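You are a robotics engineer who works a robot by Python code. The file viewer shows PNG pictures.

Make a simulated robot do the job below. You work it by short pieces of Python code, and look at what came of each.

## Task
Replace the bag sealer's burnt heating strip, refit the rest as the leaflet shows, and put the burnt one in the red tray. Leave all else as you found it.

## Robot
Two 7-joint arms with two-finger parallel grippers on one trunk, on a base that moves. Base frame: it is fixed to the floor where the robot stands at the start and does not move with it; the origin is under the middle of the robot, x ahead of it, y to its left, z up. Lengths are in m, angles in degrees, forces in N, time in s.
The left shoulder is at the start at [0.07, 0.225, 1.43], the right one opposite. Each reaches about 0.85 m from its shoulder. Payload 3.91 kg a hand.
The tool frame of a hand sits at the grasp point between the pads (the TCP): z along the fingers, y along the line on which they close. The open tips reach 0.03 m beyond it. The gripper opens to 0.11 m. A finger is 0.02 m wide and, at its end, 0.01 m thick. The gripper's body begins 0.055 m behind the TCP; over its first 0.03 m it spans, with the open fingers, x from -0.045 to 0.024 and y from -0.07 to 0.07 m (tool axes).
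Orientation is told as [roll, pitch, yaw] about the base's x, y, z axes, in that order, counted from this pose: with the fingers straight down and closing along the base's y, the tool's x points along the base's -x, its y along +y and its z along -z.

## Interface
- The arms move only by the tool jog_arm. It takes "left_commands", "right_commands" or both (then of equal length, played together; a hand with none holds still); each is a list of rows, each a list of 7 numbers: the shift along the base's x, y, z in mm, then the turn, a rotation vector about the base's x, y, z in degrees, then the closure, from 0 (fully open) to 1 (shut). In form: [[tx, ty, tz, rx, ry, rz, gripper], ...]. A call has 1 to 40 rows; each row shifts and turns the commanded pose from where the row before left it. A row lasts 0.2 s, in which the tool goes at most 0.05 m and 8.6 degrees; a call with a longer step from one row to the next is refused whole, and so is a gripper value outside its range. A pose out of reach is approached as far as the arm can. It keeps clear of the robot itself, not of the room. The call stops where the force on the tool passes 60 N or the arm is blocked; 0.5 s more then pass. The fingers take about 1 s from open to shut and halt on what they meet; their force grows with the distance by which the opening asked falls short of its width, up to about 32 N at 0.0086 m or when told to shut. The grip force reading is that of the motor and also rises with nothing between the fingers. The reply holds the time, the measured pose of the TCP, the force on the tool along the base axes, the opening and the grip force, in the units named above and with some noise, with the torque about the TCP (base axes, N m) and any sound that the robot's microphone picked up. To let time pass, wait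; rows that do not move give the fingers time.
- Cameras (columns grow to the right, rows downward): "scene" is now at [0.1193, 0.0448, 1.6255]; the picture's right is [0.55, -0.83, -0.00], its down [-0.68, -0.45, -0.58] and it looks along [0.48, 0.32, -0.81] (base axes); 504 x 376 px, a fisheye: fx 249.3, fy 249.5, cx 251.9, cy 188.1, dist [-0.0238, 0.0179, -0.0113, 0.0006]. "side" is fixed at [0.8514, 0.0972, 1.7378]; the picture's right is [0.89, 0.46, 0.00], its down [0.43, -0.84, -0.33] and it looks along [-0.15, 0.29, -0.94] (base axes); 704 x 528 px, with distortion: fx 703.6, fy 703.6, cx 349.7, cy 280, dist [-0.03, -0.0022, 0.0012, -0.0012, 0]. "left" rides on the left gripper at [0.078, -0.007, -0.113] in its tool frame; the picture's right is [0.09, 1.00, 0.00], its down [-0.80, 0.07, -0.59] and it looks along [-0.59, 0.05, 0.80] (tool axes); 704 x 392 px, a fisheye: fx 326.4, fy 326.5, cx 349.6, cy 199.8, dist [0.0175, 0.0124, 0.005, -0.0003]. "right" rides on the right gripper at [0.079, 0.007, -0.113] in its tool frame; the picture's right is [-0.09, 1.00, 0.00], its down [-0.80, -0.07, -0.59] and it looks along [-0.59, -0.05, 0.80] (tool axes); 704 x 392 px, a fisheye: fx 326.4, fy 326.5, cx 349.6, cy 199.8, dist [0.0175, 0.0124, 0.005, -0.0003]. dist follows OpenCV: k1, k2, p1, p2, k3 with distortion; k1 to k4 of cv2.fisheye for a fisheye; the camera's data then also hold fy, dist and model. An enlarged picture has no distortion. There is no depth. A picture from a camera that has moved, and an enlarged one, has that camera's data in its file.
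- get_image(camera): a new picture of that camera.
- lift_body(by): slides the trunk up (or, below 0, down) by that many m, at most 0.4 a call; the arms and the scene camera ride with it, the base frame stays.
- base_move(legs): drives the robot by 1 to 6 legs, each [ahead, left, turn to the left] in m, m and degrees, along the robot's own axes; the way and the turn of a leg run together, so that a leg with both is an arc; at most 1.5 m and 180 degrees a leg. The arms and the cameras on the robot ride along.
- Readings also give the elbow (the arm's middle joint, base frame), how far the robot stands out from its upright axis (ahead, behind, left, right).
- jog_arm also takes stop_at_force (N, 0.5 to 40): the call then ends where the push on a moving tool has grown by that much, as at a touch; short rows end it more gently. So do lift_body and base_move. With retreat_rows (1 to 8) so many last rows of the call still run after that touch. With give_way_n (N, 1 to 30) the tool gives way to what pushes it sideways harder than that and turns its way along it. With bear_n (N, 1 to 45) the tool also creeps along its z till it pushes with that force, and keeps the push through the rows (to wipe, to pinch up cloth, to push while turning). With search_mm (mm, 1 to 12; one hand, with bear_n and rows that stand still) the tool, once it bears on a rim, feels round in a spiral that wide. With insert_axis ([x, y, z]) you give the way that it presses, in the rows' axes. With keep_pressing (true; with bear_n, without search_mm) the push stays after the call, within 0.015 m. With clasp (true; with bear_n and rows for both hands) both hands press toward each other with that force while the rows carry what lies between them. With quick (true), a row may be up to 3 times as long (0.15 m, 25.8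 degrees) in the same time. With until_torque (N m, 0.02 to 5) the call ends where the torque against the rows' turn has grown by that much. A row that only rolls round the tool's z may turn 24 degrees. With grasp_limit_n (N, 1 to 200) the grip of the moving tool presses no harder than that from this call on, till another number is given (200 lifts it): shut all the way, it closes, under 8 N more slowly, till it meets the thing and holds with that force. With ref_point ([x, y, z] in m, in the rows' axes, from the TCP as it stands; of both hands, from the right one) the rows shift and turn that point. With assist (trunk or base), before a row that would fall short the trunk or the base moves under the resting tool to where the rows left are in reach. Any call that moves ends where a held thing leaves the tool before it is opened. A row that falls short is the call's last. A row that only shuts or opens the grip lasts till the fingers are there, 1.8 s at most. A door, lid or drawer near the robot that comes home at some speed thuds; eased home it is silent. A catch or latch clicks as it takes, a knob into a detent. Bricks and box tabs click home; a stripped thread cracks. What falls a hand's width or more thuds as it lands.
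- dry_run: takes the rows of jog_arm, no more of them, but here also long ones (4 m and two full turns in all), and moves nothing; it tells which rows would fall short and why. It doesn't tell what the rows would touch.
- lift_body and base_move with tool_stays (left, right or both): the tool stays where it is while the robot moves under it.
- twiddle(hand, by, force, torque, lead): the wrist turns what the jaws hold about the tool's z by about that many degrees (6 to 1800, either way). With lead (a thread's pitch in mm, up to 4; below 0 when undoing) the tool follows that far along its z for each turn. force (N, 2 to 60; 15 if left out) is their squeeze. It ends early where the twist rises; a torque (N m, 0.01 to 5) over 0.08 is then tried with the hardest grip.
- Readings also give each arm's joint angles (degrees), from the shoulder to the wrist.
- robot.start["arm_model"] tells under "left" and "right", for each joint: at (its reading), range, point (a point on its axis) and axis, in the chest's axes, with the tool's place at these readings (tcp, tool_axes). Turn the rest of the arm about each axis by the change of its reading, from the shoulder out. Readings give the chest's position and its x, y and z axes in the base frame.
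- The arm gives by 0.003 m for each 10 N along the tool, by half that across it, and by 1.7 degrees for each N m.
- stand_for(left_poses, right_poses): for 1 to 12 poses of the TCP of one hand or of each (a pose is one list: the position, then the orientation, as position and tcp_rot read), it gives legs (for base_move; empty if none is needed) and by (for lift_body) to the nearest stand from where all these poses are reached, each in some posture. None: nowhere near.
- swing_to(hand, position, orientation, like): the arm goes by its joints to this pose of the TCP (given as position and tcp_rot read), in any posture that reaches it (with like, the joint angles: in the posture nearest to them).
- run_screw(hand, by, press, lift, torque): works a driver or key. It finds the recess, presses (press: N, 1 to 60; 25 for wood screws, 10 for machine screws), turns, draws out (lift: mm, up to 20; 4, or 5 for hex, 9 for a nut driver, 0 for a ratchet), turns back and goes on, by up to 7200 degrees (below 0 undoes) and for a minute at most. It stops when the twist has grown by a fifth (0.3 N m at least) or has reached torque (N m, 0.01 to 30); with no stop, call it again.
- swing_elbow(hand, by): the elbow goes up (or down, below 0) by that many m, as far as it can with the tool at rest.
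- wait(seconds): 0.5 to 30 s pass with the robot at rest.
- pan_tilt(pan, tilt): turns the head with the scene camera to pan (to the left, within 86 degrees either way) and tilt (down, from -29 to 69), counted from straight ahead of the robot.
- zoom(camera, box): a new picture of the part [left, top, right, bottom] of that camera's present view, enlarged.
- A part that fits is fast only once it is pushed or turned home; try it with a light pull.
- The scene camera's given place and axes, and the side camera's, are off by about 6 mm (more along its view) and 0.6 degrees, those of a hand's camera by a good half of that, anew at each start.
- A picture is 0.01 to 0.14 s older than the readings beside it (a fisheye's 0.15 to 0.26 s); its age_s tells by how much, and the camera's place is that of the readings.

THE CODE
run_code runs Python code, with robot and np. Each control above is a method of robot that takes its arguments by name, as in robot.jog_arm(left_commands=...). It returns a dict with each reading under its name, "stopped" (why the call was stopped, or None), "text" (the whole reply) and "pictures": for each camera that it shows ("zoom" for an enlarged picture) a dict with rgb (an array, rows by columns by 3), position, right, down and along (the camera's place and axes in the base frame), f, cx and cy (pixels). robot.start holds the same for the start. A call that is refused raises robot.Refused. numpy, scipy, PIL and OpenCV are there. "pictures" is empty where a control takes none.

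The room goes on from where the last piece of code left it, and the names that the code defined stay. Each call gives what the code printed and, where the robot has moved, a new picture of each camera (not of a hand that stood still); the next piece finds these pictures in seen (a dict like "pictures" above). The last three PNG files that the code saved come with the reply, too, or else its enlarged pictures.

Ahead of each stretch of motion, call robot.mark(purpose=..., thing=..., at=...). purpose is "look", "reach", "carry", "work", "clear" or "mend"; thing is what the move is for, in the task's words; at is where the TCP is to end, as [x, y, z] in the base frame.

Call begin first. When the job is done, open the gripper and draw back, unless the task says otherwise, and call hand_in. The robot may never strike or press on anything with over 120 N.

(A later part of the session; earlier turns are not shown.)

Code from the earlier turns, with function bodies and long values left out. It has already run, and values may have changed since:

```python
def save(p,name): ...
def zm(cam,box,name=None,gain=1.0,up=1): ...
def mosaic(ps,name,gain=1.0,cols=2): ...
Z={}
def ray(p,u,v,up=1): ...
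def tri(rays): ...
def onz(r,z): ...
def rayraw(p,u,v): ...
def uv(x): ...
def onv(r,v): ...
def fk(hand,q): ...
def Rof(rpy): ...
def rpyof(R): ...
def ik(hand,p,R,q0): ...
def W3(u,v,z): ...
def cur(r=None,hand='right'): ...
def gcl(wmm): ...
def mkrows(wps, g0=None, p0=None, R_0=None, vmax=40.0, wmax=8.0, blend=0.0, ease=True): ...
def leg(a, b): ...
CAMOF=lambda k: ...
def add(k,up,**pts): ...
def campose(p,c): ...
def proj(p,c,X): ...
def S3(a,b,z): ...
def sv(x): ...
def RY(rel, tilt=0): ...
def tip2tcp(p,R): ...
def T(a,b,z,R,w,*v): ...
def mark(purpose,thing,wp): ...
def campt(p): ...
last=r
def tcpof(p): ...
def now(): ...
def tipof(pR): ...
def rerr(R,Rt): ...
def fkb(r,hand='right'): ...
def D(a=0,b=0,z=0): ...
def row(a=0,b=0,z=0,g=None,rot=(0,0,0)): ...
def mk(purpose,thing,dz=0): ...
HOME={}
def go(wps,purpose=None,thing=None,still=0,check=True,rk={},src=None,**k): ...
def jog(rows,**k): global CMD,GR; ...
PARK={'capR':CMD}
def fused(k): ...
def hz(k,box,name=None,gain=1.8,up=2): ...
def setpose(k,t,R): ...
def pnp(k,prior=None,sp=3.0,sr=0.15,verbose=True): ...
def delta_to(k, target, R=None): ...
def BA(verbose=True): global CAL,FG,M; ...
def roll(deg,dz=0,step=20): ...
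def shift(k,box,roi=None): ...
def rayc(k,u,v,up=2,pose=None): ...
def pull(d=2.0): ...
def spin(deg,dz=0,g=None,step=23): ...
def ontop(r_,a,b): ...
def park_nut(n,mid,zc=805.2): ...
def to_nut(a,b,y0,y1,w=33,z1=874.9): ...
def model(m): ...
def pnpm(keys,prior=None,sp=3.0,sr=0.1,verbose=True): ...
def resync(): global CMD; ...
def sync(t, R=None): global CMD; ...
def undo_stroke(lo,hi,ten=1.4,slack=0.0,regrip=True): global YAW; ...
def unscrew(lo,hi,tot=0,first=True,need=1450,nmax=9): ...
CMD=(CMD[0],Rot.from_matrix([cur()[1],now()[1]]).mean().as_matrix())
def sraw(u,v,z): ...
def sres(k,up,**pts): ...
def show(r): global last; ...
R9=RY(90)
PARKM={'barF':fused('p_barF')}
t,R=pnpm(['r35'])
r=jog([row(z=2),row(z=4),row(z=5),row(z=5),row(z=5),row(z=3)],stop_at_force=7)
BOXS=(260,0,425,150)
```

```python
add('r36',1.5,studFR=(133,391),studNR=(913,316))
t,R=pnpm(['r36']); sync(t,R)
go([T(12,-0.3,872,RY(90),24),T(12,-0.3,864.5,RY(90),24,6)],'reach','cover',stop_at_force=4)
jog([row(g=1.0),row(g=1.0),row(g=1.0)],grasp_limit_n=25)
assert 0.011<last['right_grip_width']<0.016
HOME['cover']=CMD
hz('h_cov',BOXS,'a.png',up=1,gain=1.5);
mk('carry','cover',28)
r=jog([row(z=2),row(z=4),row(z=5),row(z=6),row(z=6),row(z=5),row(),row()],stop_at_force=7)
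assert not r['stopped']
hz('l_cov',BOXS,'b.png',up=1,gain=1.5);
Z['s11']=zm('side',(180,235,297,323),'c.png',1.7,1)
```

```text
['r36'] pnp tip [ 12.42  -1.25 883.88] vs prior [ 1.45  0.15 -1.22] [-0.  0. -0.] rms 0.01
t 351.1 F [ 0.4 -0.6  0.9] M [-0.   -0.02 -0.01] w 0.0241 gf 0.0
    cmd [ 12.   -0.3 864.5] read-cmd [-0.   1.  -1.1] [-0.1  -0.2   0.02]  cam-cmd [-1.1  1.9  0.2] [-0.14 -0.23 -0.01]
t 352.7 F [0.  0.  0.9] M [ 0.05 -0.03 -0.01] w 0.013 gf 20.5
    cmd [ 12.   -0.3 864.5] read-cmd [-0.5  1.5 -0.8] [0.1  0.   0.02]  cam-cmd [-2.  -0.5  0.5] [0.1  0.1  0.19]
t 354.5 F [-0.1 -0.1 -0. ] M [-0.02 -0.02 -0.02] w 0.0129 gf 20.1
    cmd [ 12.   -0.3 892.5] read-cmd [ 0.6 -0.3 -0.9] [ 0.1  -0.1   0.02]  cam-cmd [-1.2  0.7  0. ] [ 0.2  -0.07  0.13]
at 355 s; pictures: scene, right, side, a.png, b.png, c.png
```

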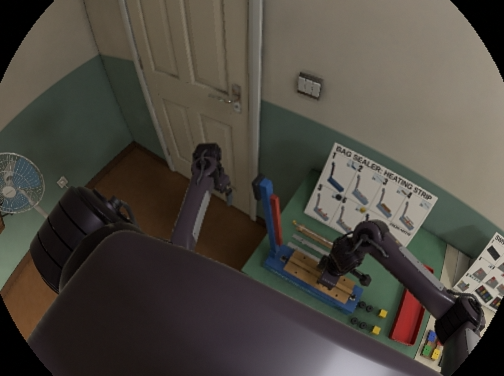

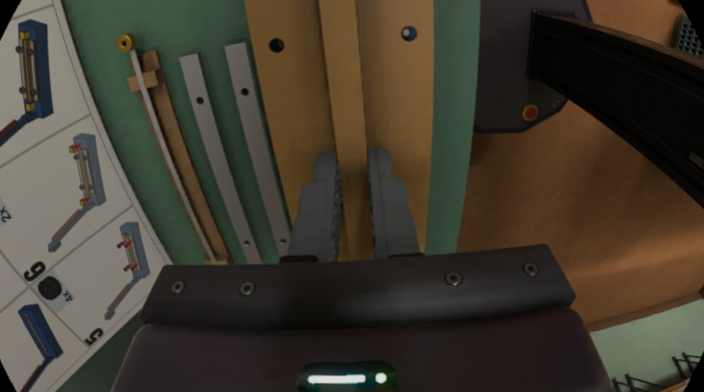

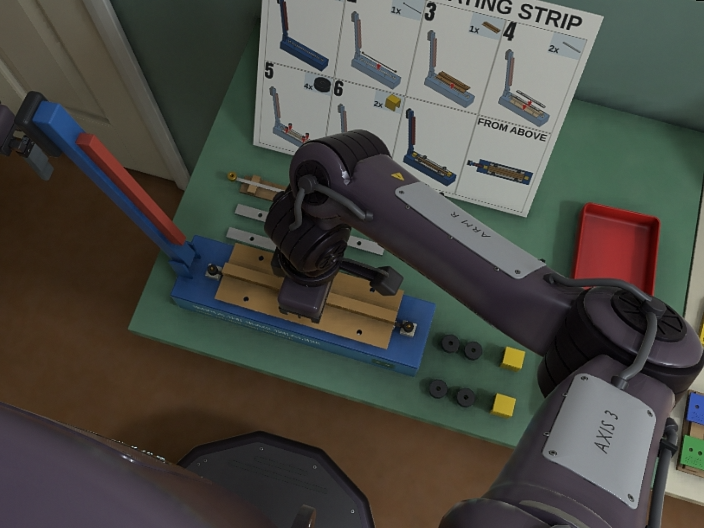

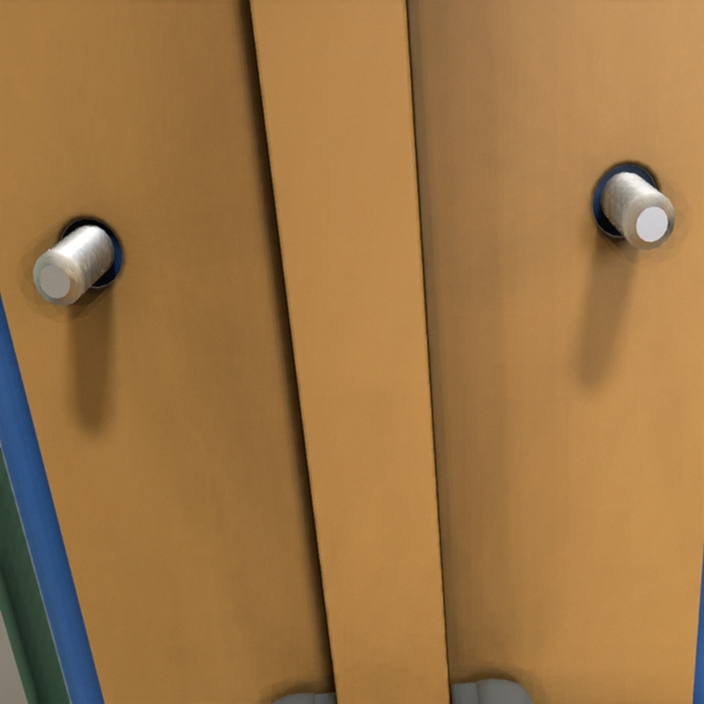

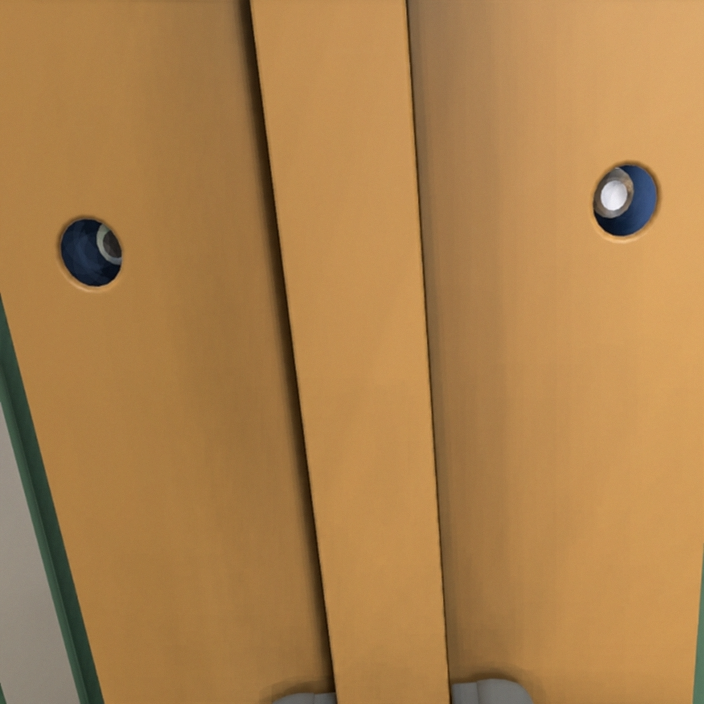

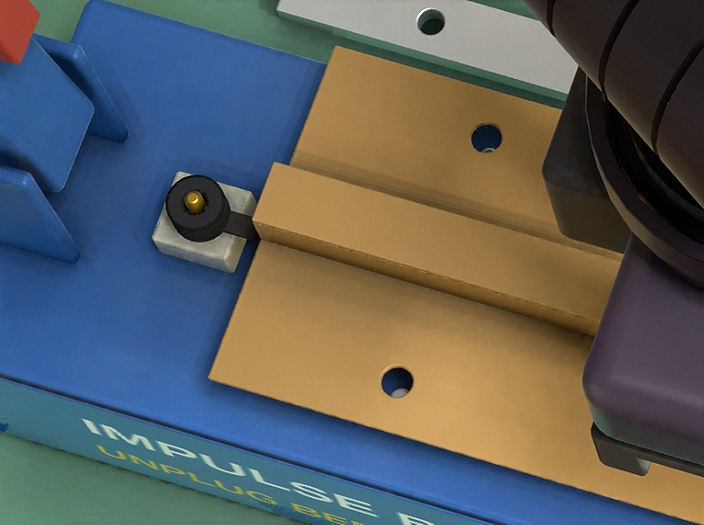

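```python
go([T(30,12,899,R9,0,25),T(170,80,897,R9,0,40),T(208,96,875,R9,0,30),T(213,97,835,R9,0,30),T(213,97,808,R9,0,20)],'carry','cover')
jog([row(z=-1)]*9,stop_at_force=3.5)
PARK['cover']=CMD
hz('p_cov',BOXS); PARKM['cover']=fused('p_cov')
Z['s12']=zm('side',(180,235,297,323),'a.png',1.7,1.5)
Z['s13']=zm('side',(325,275,442,363),'b.png',1.7,1.5)
Z['s14']=zm('side',(255,255,372,343),'c.png',1.7,1.5)
```

```text
t 357.2 F [0.6 0.3 0.1] M [0.02 0.01 0.  ] w 0.0129 gf 20.5
    cmd [213.  97. 808.] read-cmd [ 0.1  1.6 -3.3] [0.1  0.   0.12]  cam-cmd [-2.   1.4 -2.1] [ 0.13 -0.02  0.17]
t 358.9 F [-0.5  0.2  0.1] M [0.03 0.02 0.  ] w 0.0129 gf 20.8
    stopped in row 6 (right hand): the force on the tool changed by as much as was asked; the commanded pose now lies on the row's line, as far along as the tool got
    on path [213.    97.   803.45]
    cmd [213.    97.   803.45] read-cmd [-0.3  0.7  1.2] [0.1  0.   0.02]  cam-cmd [-1.1  2.   0.5] [ 0.15 -0.02  0.08]
at 359 s; pictures: scene, right, side, a.png, b.png, c.png
```

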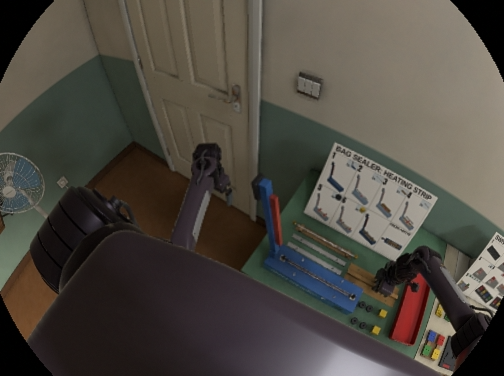

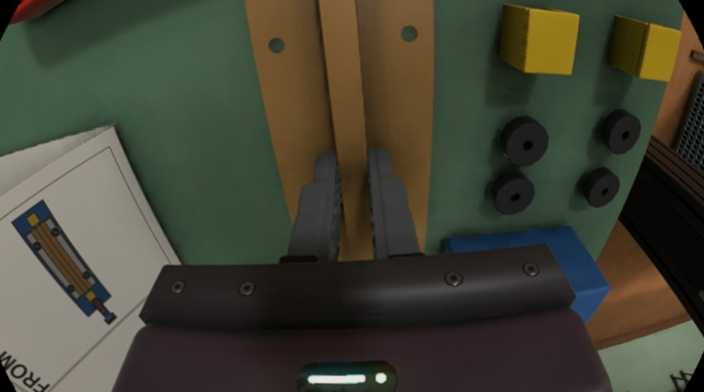

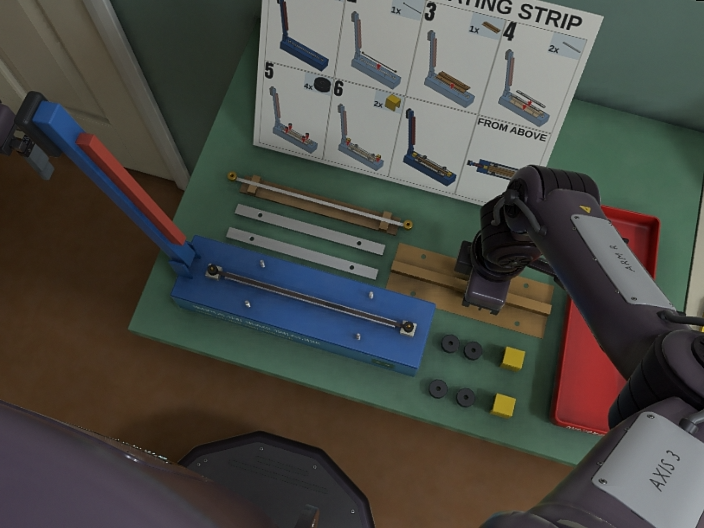

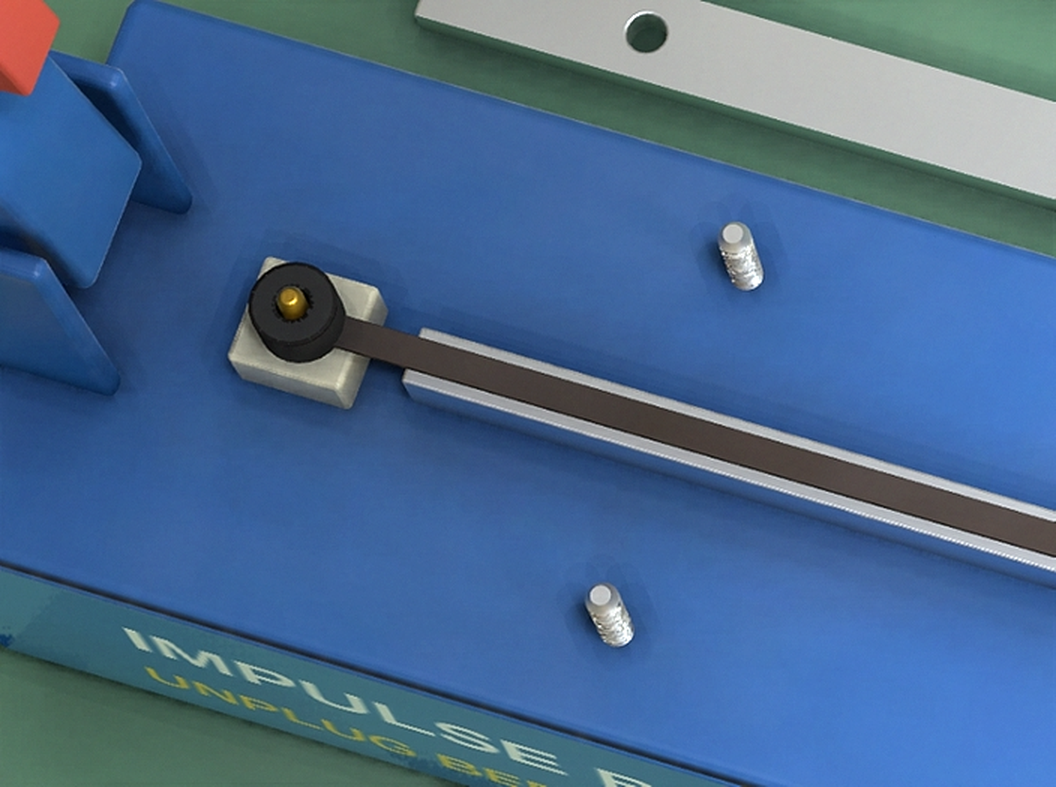

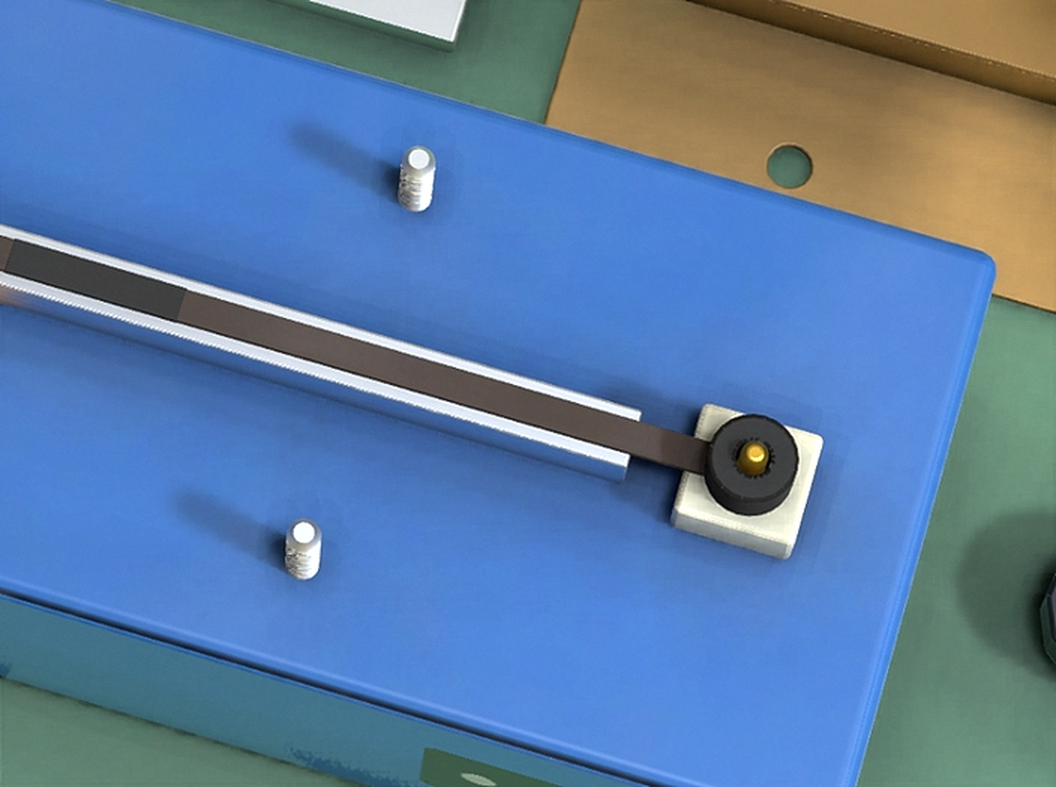

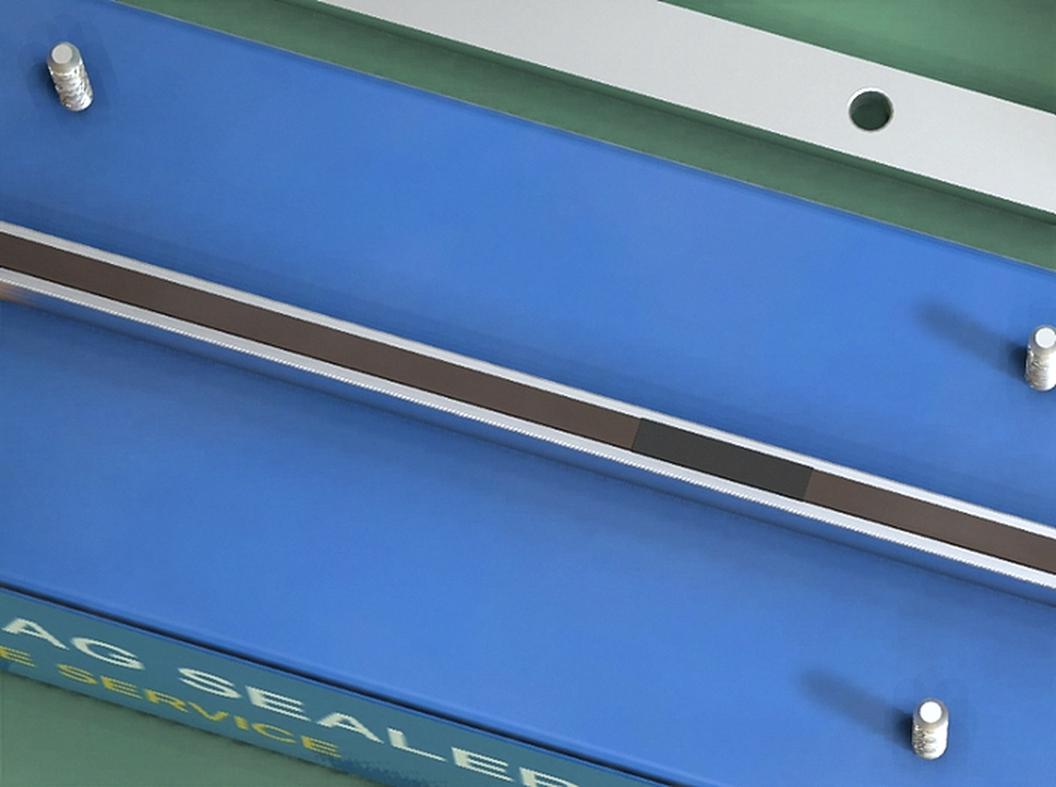

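```python
sres('s12',1.5,studFL=(734,235),studNL=(600,596),postL=(289,296)); sres('s13',1.5,studFR=(420,159),studNR=(304,532),postR=(756,452))
pr=pnpm(['r22','r23','r24'],verbose=False)
def tr(*rays): x,e=tri(list(rays)); return sv(x).round(2),e
print('block NR',tr(rayc('r23',164,626,1.5,pr),rayc('s13',793,539,1.5)))
print('block NL',tr(rayc('r23',373,607,1.5,pr),rayc('s13',671,512,1.5)))
print('block FL',tr(rayc('r23',432,800,1.5,pr),rayc('s13',706,403,1.5)))
print('rail N',tr(rayc('r23',489,650,1.5,pr),rayc('s13',627,464,1.5)))
print('rail F',tr(rayc('r23',514,749,1.5,pr),rayc('s13',642,410,1.5)))
print('eye top',tr(rayc('r23',267,752,1.5,pr),rayc('s13',753,458,1.5)))
Z['s15']=zm('side',(215,150,332,238)); Z['s16']=zm('side',(345,185,462,273),'a.png',1.7,1.5)
print('new eyes',sv(model(M)['eyeL']),sv(model(M)['eyeR']))
mk('clear','cover',30)
jog([row(g=gcl(25))])
go([T(213,97,840,R9,25,25),T(200,80,893,R9,25),T(145,12,900,R9,25),T(133.2,0,888,R9,25,15)],'reach','burnt heating strip',still=2)
hz('r37',(290,90,420,260),'b.png',up=1.5,gain=1.6);
Z['s17']=zm('side',(500,190,704,455),'c.png',1.6,1.5)
```

```text
s12 studFL [ 0.32 -0.16]
s12 studNL [ 0.03 -0.03]
s12 postL [0.01 0.25]
s13 studFR [ 0.24 -0.08]
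s13 studNR [0.07 0.03]
s13 postR [0.14 0.04]
block NR (array([141.89,  -7.86, 869.84]), [np.float64(0.3), np.float64(0.3)])
block NL (array([124.09,  -8.93, 871.32]), [np.float64(0.3), np.float64(0.3)])
block FL (array([124.54,   8.49, 869.41]), [np.float64(0.2), np.float64(0.2)])
rail N (array([116.18,  -3.93, 870.03]), [np.float64(0.1), np.float64(0.1)])
rail F (array([116.08,   4.35, 870.43]), [np.float64(0.0), np.float64(0.0)])
eye top (array([133.22,  -0.09, 878.13]), [np.float64(0.1), np.float64(0.1)])
new eyes [-173.3742  160.2916  822.3997] [ 92.9064 160.0633 822.3997]
t 360.4 F [-0.  -0.1 -0. ] M [-0.03 -0.05  0.02] w 0.025 gf 0.1
    cmd [213.    97.   803.45] read-cmd [-1.1  0.3  0.3] [-0.    0.    0.02]  cam-cmd [-3.   2.3  1. ] [0.03 0.02 0.05]
t 362.5 F [-0.4  0.2  0. ] M [ 0.05  0.   -0.01] w 0.025 gf 0.1
    cmd [133.2  -0.  888. ] read-cmd [-0.6  0.7  1.5] [0.1  0.   0.02]  cam-cmd [-2.3  0.7  3.9] [ 0.08 -0.02  0.02]
at 363 s; pictures: scene, right, side, a.png, b.png, c.png
```

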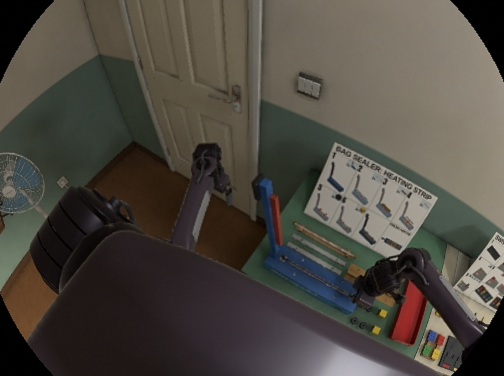

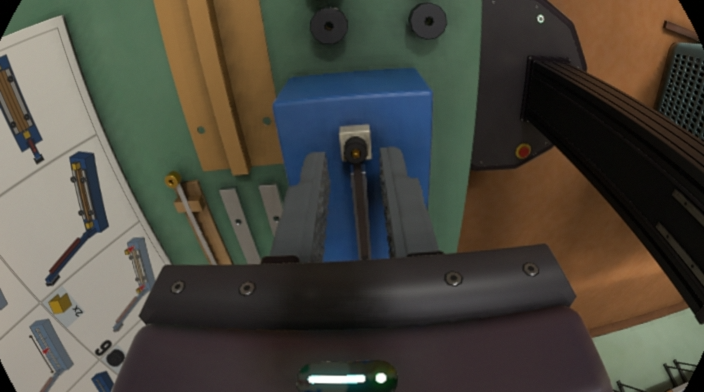

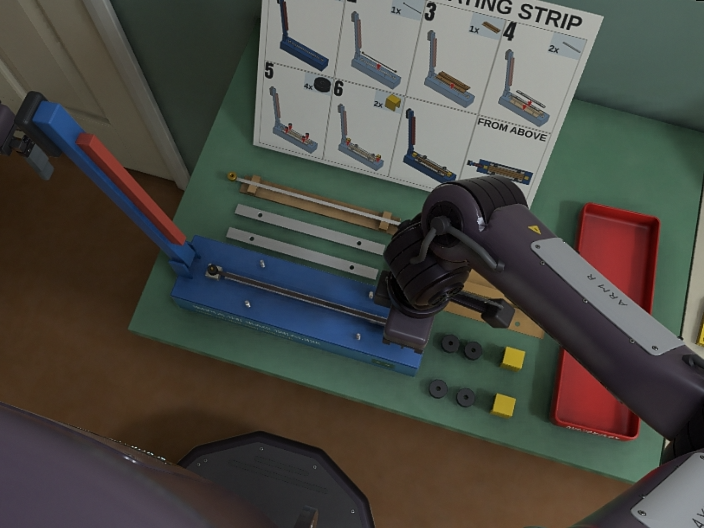

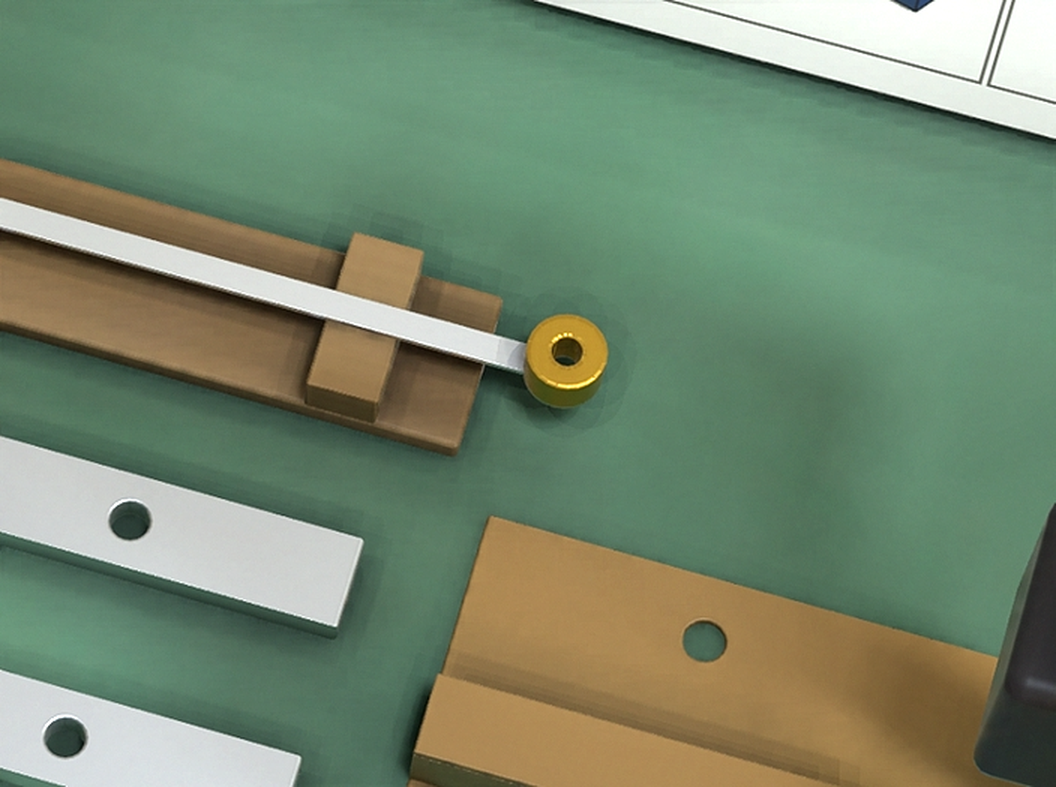

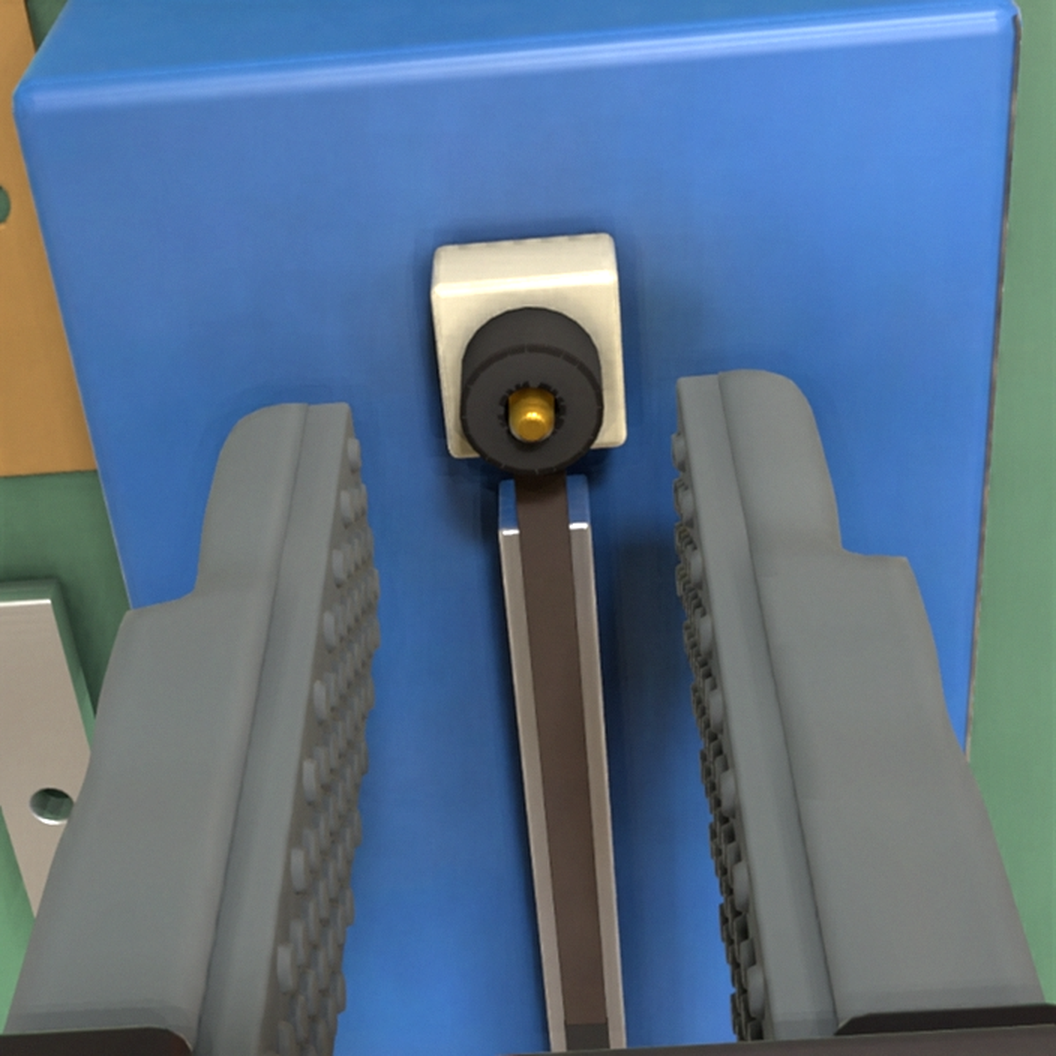

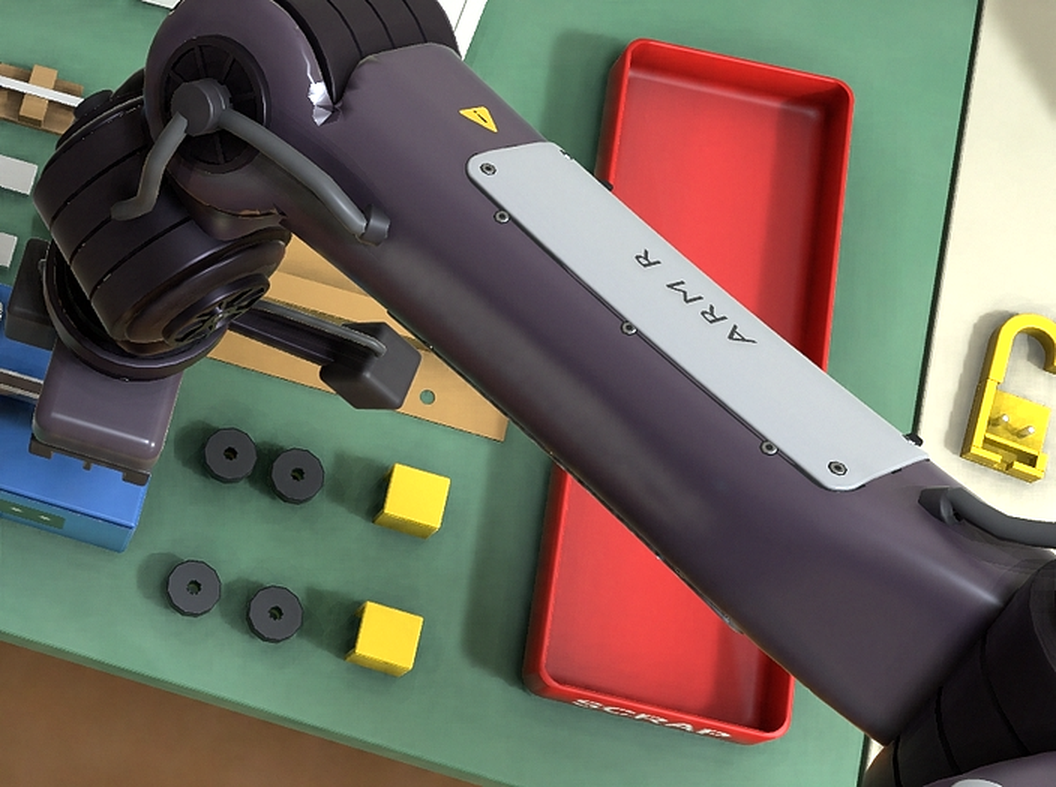

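```python
add('r37',1.5,postR=(532,421),oldR=(532,411),btFR=(10,96),btNR=(1024,10))
t,R=pnpm(['r37'],sp=1.0); sync(t,R)
go([T(133.2,0,870.9,RY(90),21,8)],'reach','burnt heating strip',stop_at_force=4)
jog([row(g=1.0),row(g=1.0),row(g=1.0)],grasp_limit_n=200)
HOME['strip']=CMD
hz('h_strip',(290,90,420,260),'a.png',up=1,gain=1.6);
if last['right_grip_width']<0.0145:
    mk('work','burnt heating strip',4)
    jog([row(z=1)]*4+[row()]*3,stop_at_force=9)
    hz('r38',(290,90,420,260),'b.png',up=1,gain=1.6);
    Z['s18']=zm('side',(180,235,297,323),'c.png',1.7,1.5)
```

```text
['r37'] pnp tip [131.64   1.13 888.84] vs prior [-0.09  0.44 -1.45] [ 0.01 -0.    0.01] rms 0.23
t 363.8 F [ 0.4 -0.3 -0.2] M [-0.01  0.01 -0.02] w 0.0216 gf 0.1
    cmd [133.2   0.  870.9] read-cmd [-0.3 -0.1  0. ] [-0.1   0.1   0.02]  cam-cmd [-1.8 -1.4  1.7] [-0.18 -0.04 -0.  ]
t 364.7 F [0.1 0.6 0. ] M [ 0.02 -0.    0.  ] w 0.0118 gf 32.1
    cmd [133.2   0.  870.9] read-cmd [0.3 0.4 0.3] [-0.1  -0.    0.02]  cam-cmd [-1.4 -1.   2. ] [-0.19 -0.07 -0.01]
t 366.3 F [-0.6  0.7 -0.6] M [-0.01 -0.01 -0.01] w 0.0118 gf 32.0
    cmd [133.2   0.  874.9] read-cmd [ 0.2 -0.1 -0.5] [-0.2  -0.    0.02]  cam-cmd [-1.5  0.5  1.1] [-0.18  0.02  0.  ]
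at 366 s; pictures: scene, right, side, a.png, b.png, c.png
```

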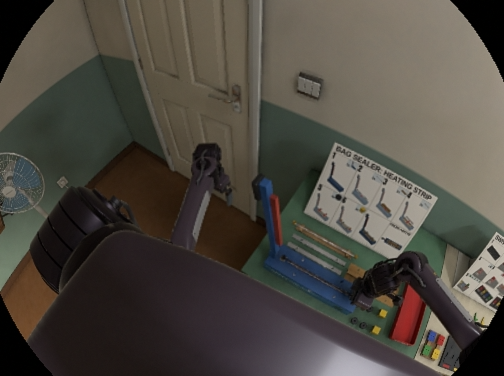

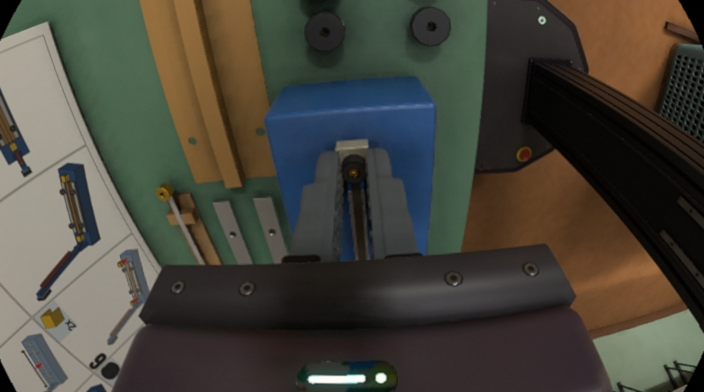

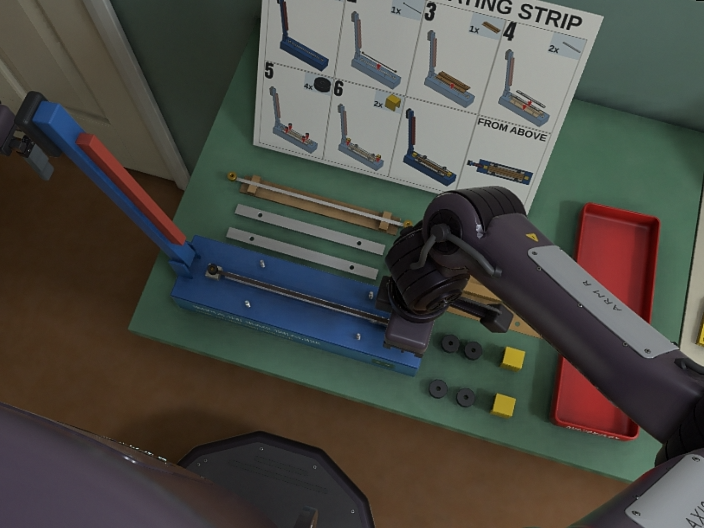

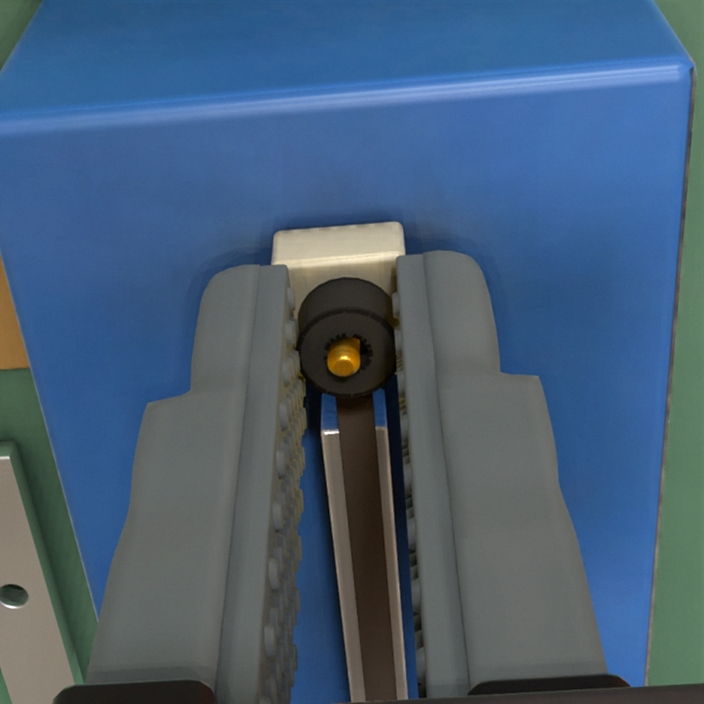

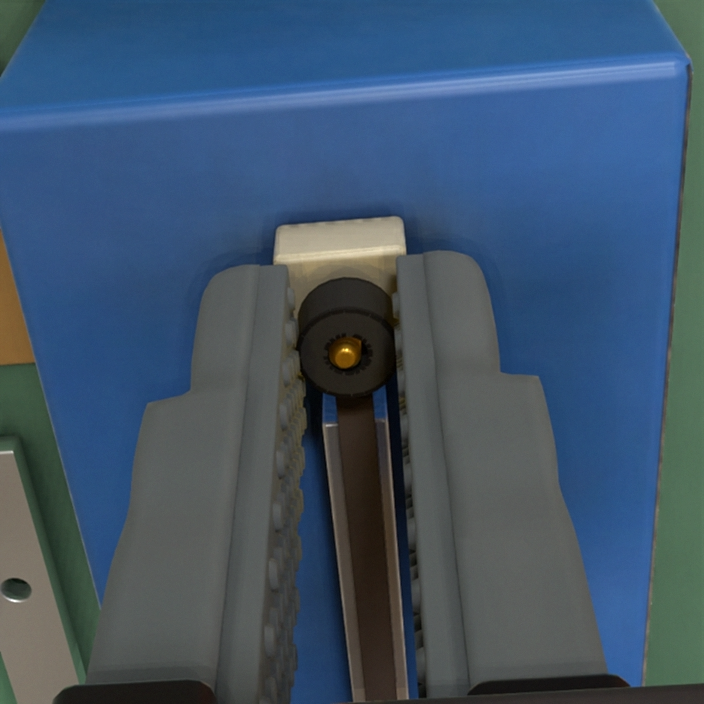

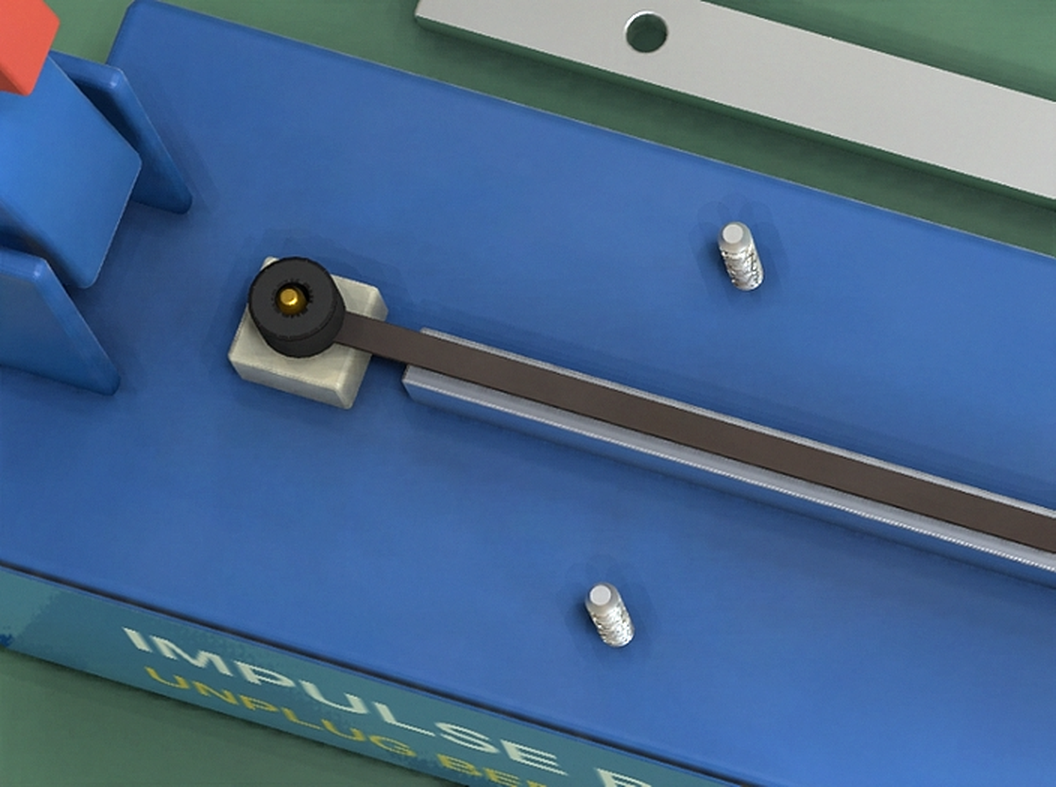

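```python
mk('carry','burnt heating strip',20)
jog([row(z=3),row(z=5),row(z=5),row(z=5),row(z=3),row(),row()],stop_at_force=6)
Z['s19']=zm('side',(180,235,297,323),'a.png',1.7,1.5)
Z['c7']=zm('scene',(265,240,307,282),'b.png',1.6,1.5)
for n,(a,b) in dict(FL=(627,42),FR=(848,84),NR=(785,745),NL=(541,695)).items(): print(n,sv(onz(rayc('s17',a,b,1.5),0.835)).round(0))
for n,(a,b) in dict(FL=(632,76),FR=(832,115),NL=(526,690)).items(): print(n,sv(onz(rayc('s17',a,b,1.5),0.802)).round(0))
```

```text
t 367.9 F [-0.  -0.  -0.3] M [ 0.04 -0.01 -0.02] w 0.0118 gf 32.2
    cmd [133.2   0.  895.9] read-cmd [-0.  -0.2 -0.3] [-0.2  -0.    0.02]  cam-cmd [-0.5 -0.9  2.3] [-0.14 -0.12  0.04]
FL [325. 258. 835.]
FR [431. 267. 835.]
NR [453. -50. 835.]
NL [348. -59. 835.]
FL [338. 259. 802.]
FR [436. 266. 802.]
NL [349. -52. 802.]
at 368 s; pictures: scene, right, side, a.png, b.png
```

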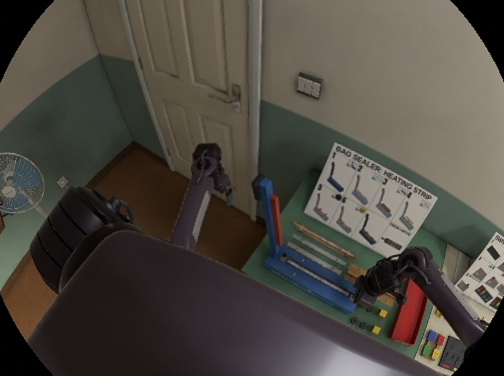

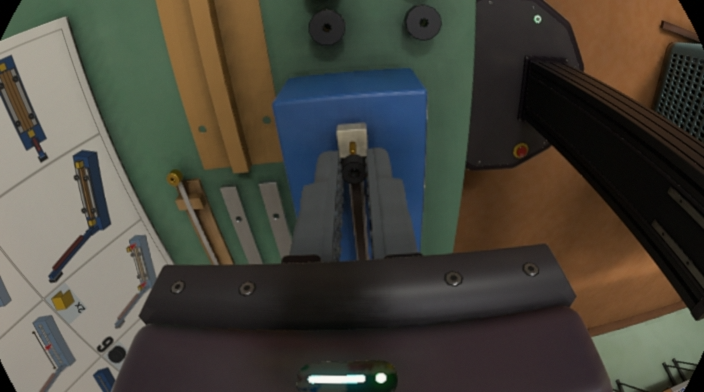

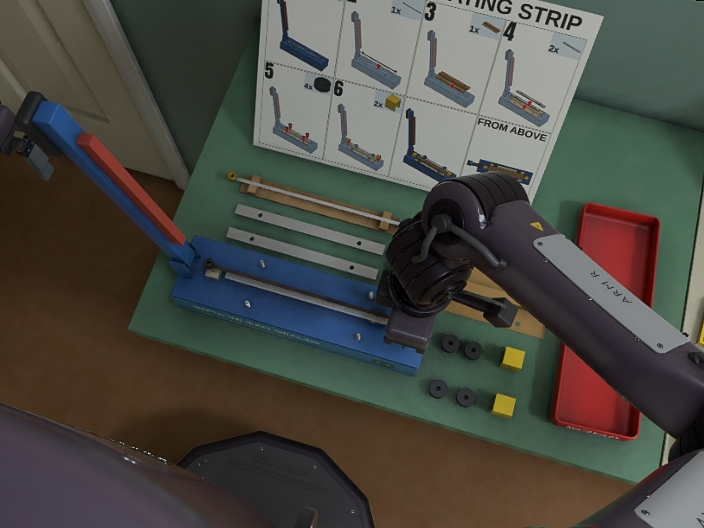

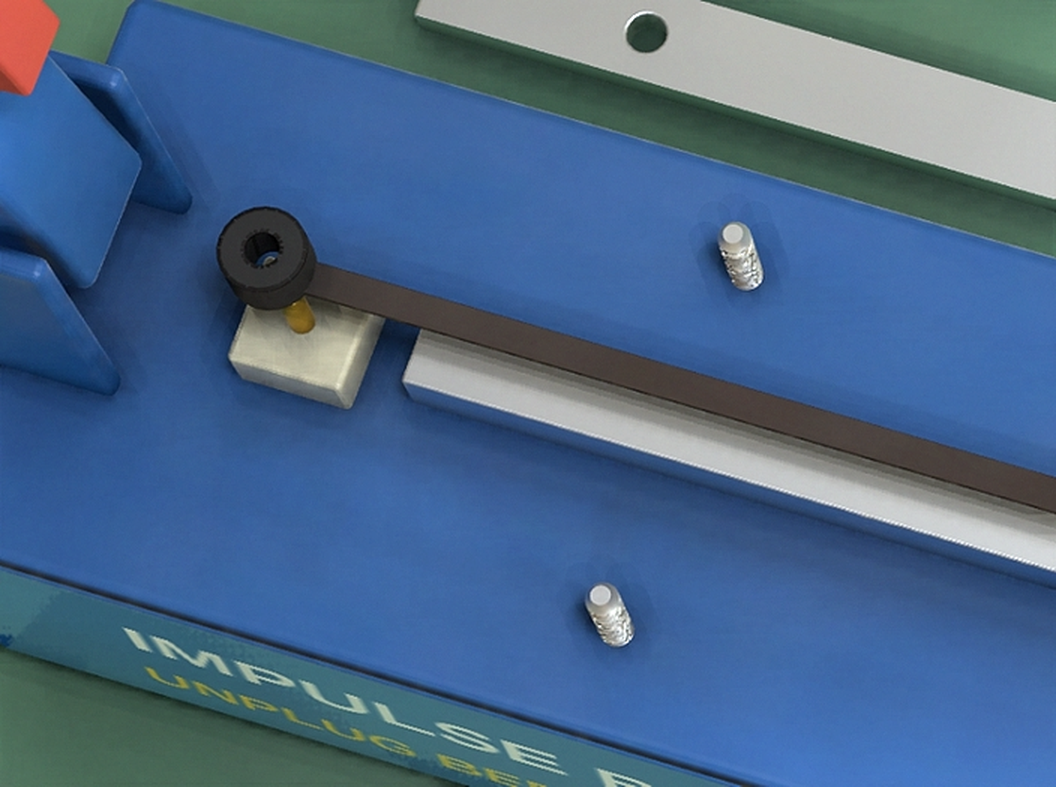

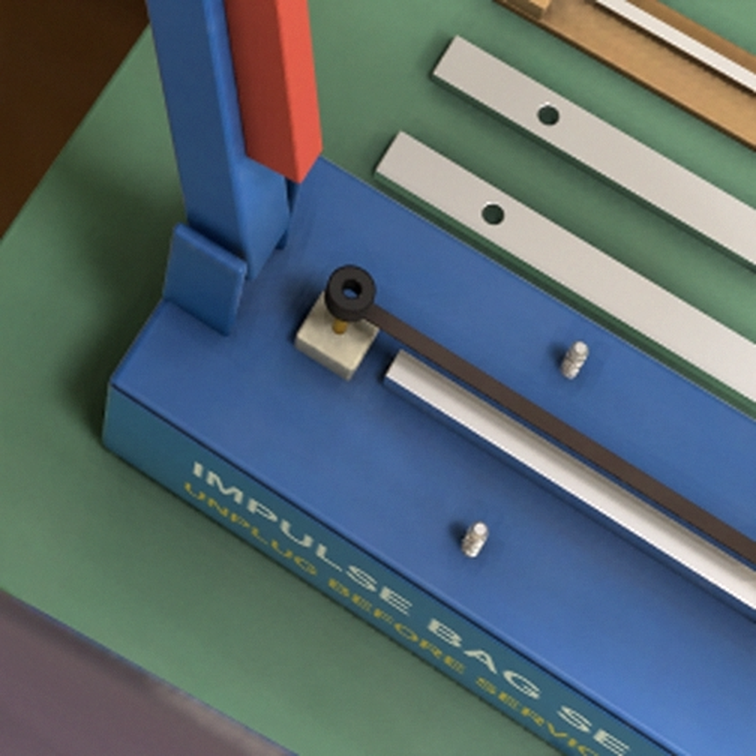

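```python
def onu(r_,u):
    o,d=r_; a=sv(o); b=sv(o+d*0.001)-a; return a+b*(u-a[0])/b[0]
print(onu(rayc('s19',261,247,1.5),-133.2))
Rtr=RY(4)
go([T(150,0,905,RY(88),0,20),T(270,-15,905,RY(55),0,35),T(375,-27,900,RY(16),0,35),T(398,-29,880,Rtr,0,30),T(398.4,-29,848,Rtr,0,20)],'carry','burnt heating strip',still=1,rk=dict(wmax=7))
Z['s20']=zm('side',(500,190,704,455),'c.png',1.6,1.3)
```

```text
[-133.2       0.1363  902.5164]
t 372.3 F [-0.2 -0.3 -0.1] M [-0.04 -0.01  0.02] w 0.0118 gf 32.4
    cmd [398.4 -29.  848. ] read-cmd [0.9 0.3 0.5] [ 0.01 -0.1  -0.08]  cam-cmd [0.7 0.5 1.5] [-0.05 -0.03 -0.  ]
at 372 s; pictures: scene, right, side, c.png
```

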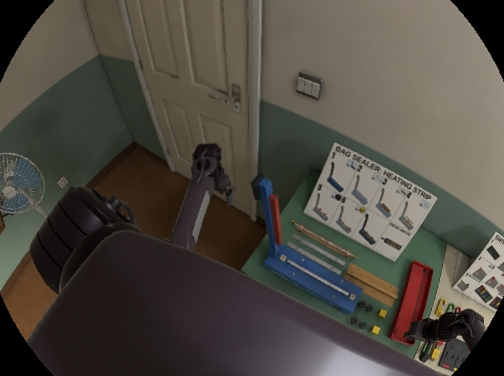

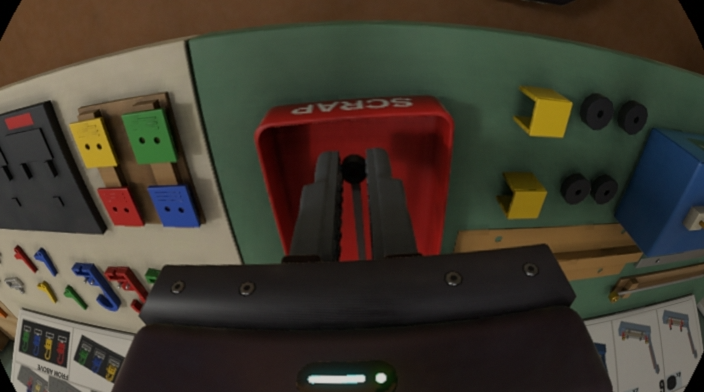

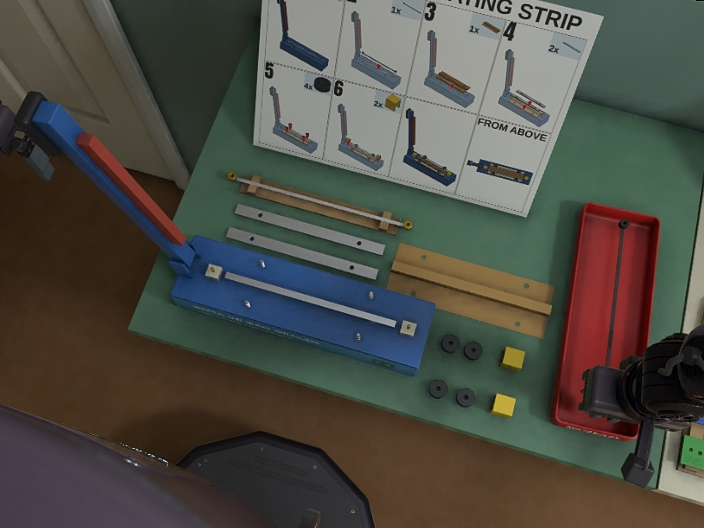

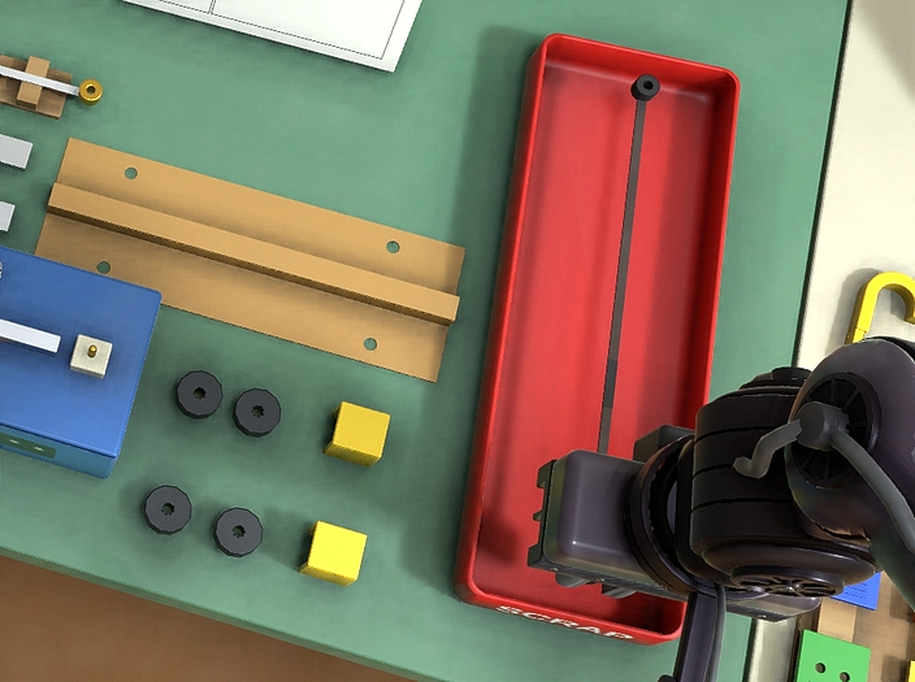

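```python
go([T(398.4,-29,808,Rtr,0,20)],'carry','burnt heating strip')
jog([row(z=-1)]*9,stop_at_force=3.0)
Z['s21']=zm('side',(180,235,297,323),'a.png',1.7,1.5)
Z['s22']=zm('side',(325,275,442,363),'b.png',1.7,1.5)
Z['s23']=zm('side',(560,190,690,290),'c.png',1.7,1)
```

```text
t 373.3 F [-0.1 -0.5 -0.2] M [-0.   -0.01 -0.02] w 0.0118 gf 31.7
    cmd [398.4 -29.  808. ] read-cmd [ 1.2 -1.4 -0.8] [ 0.01 -0.1  -0.08]  cam-cmd [ 2.3  1.1 -0.7] [-0.1  -0.    0.01]
t 374.4 F [0.4 0.6 0.7] M [ 0.02  0.02 -0.02] w 0.0118 gf 32.1
    stopped in row 3 (right hand): the force on the tool changed by as much as was asked; the commanded pose now lies on the row's line, as far along as the tool got
    on path [398.4 -29.  805.1]
    cmd [398.4 -29.  805.1] read-cmd [-0.3  0.7 -0.3] [ 0.01 -0.1   0.02]  cam-cmd [0.6 0.8 2. ] [-0.22 -0.01  0.07]
at 374 s; pictures: scene, right, side, a.png, b.png, c.png
```

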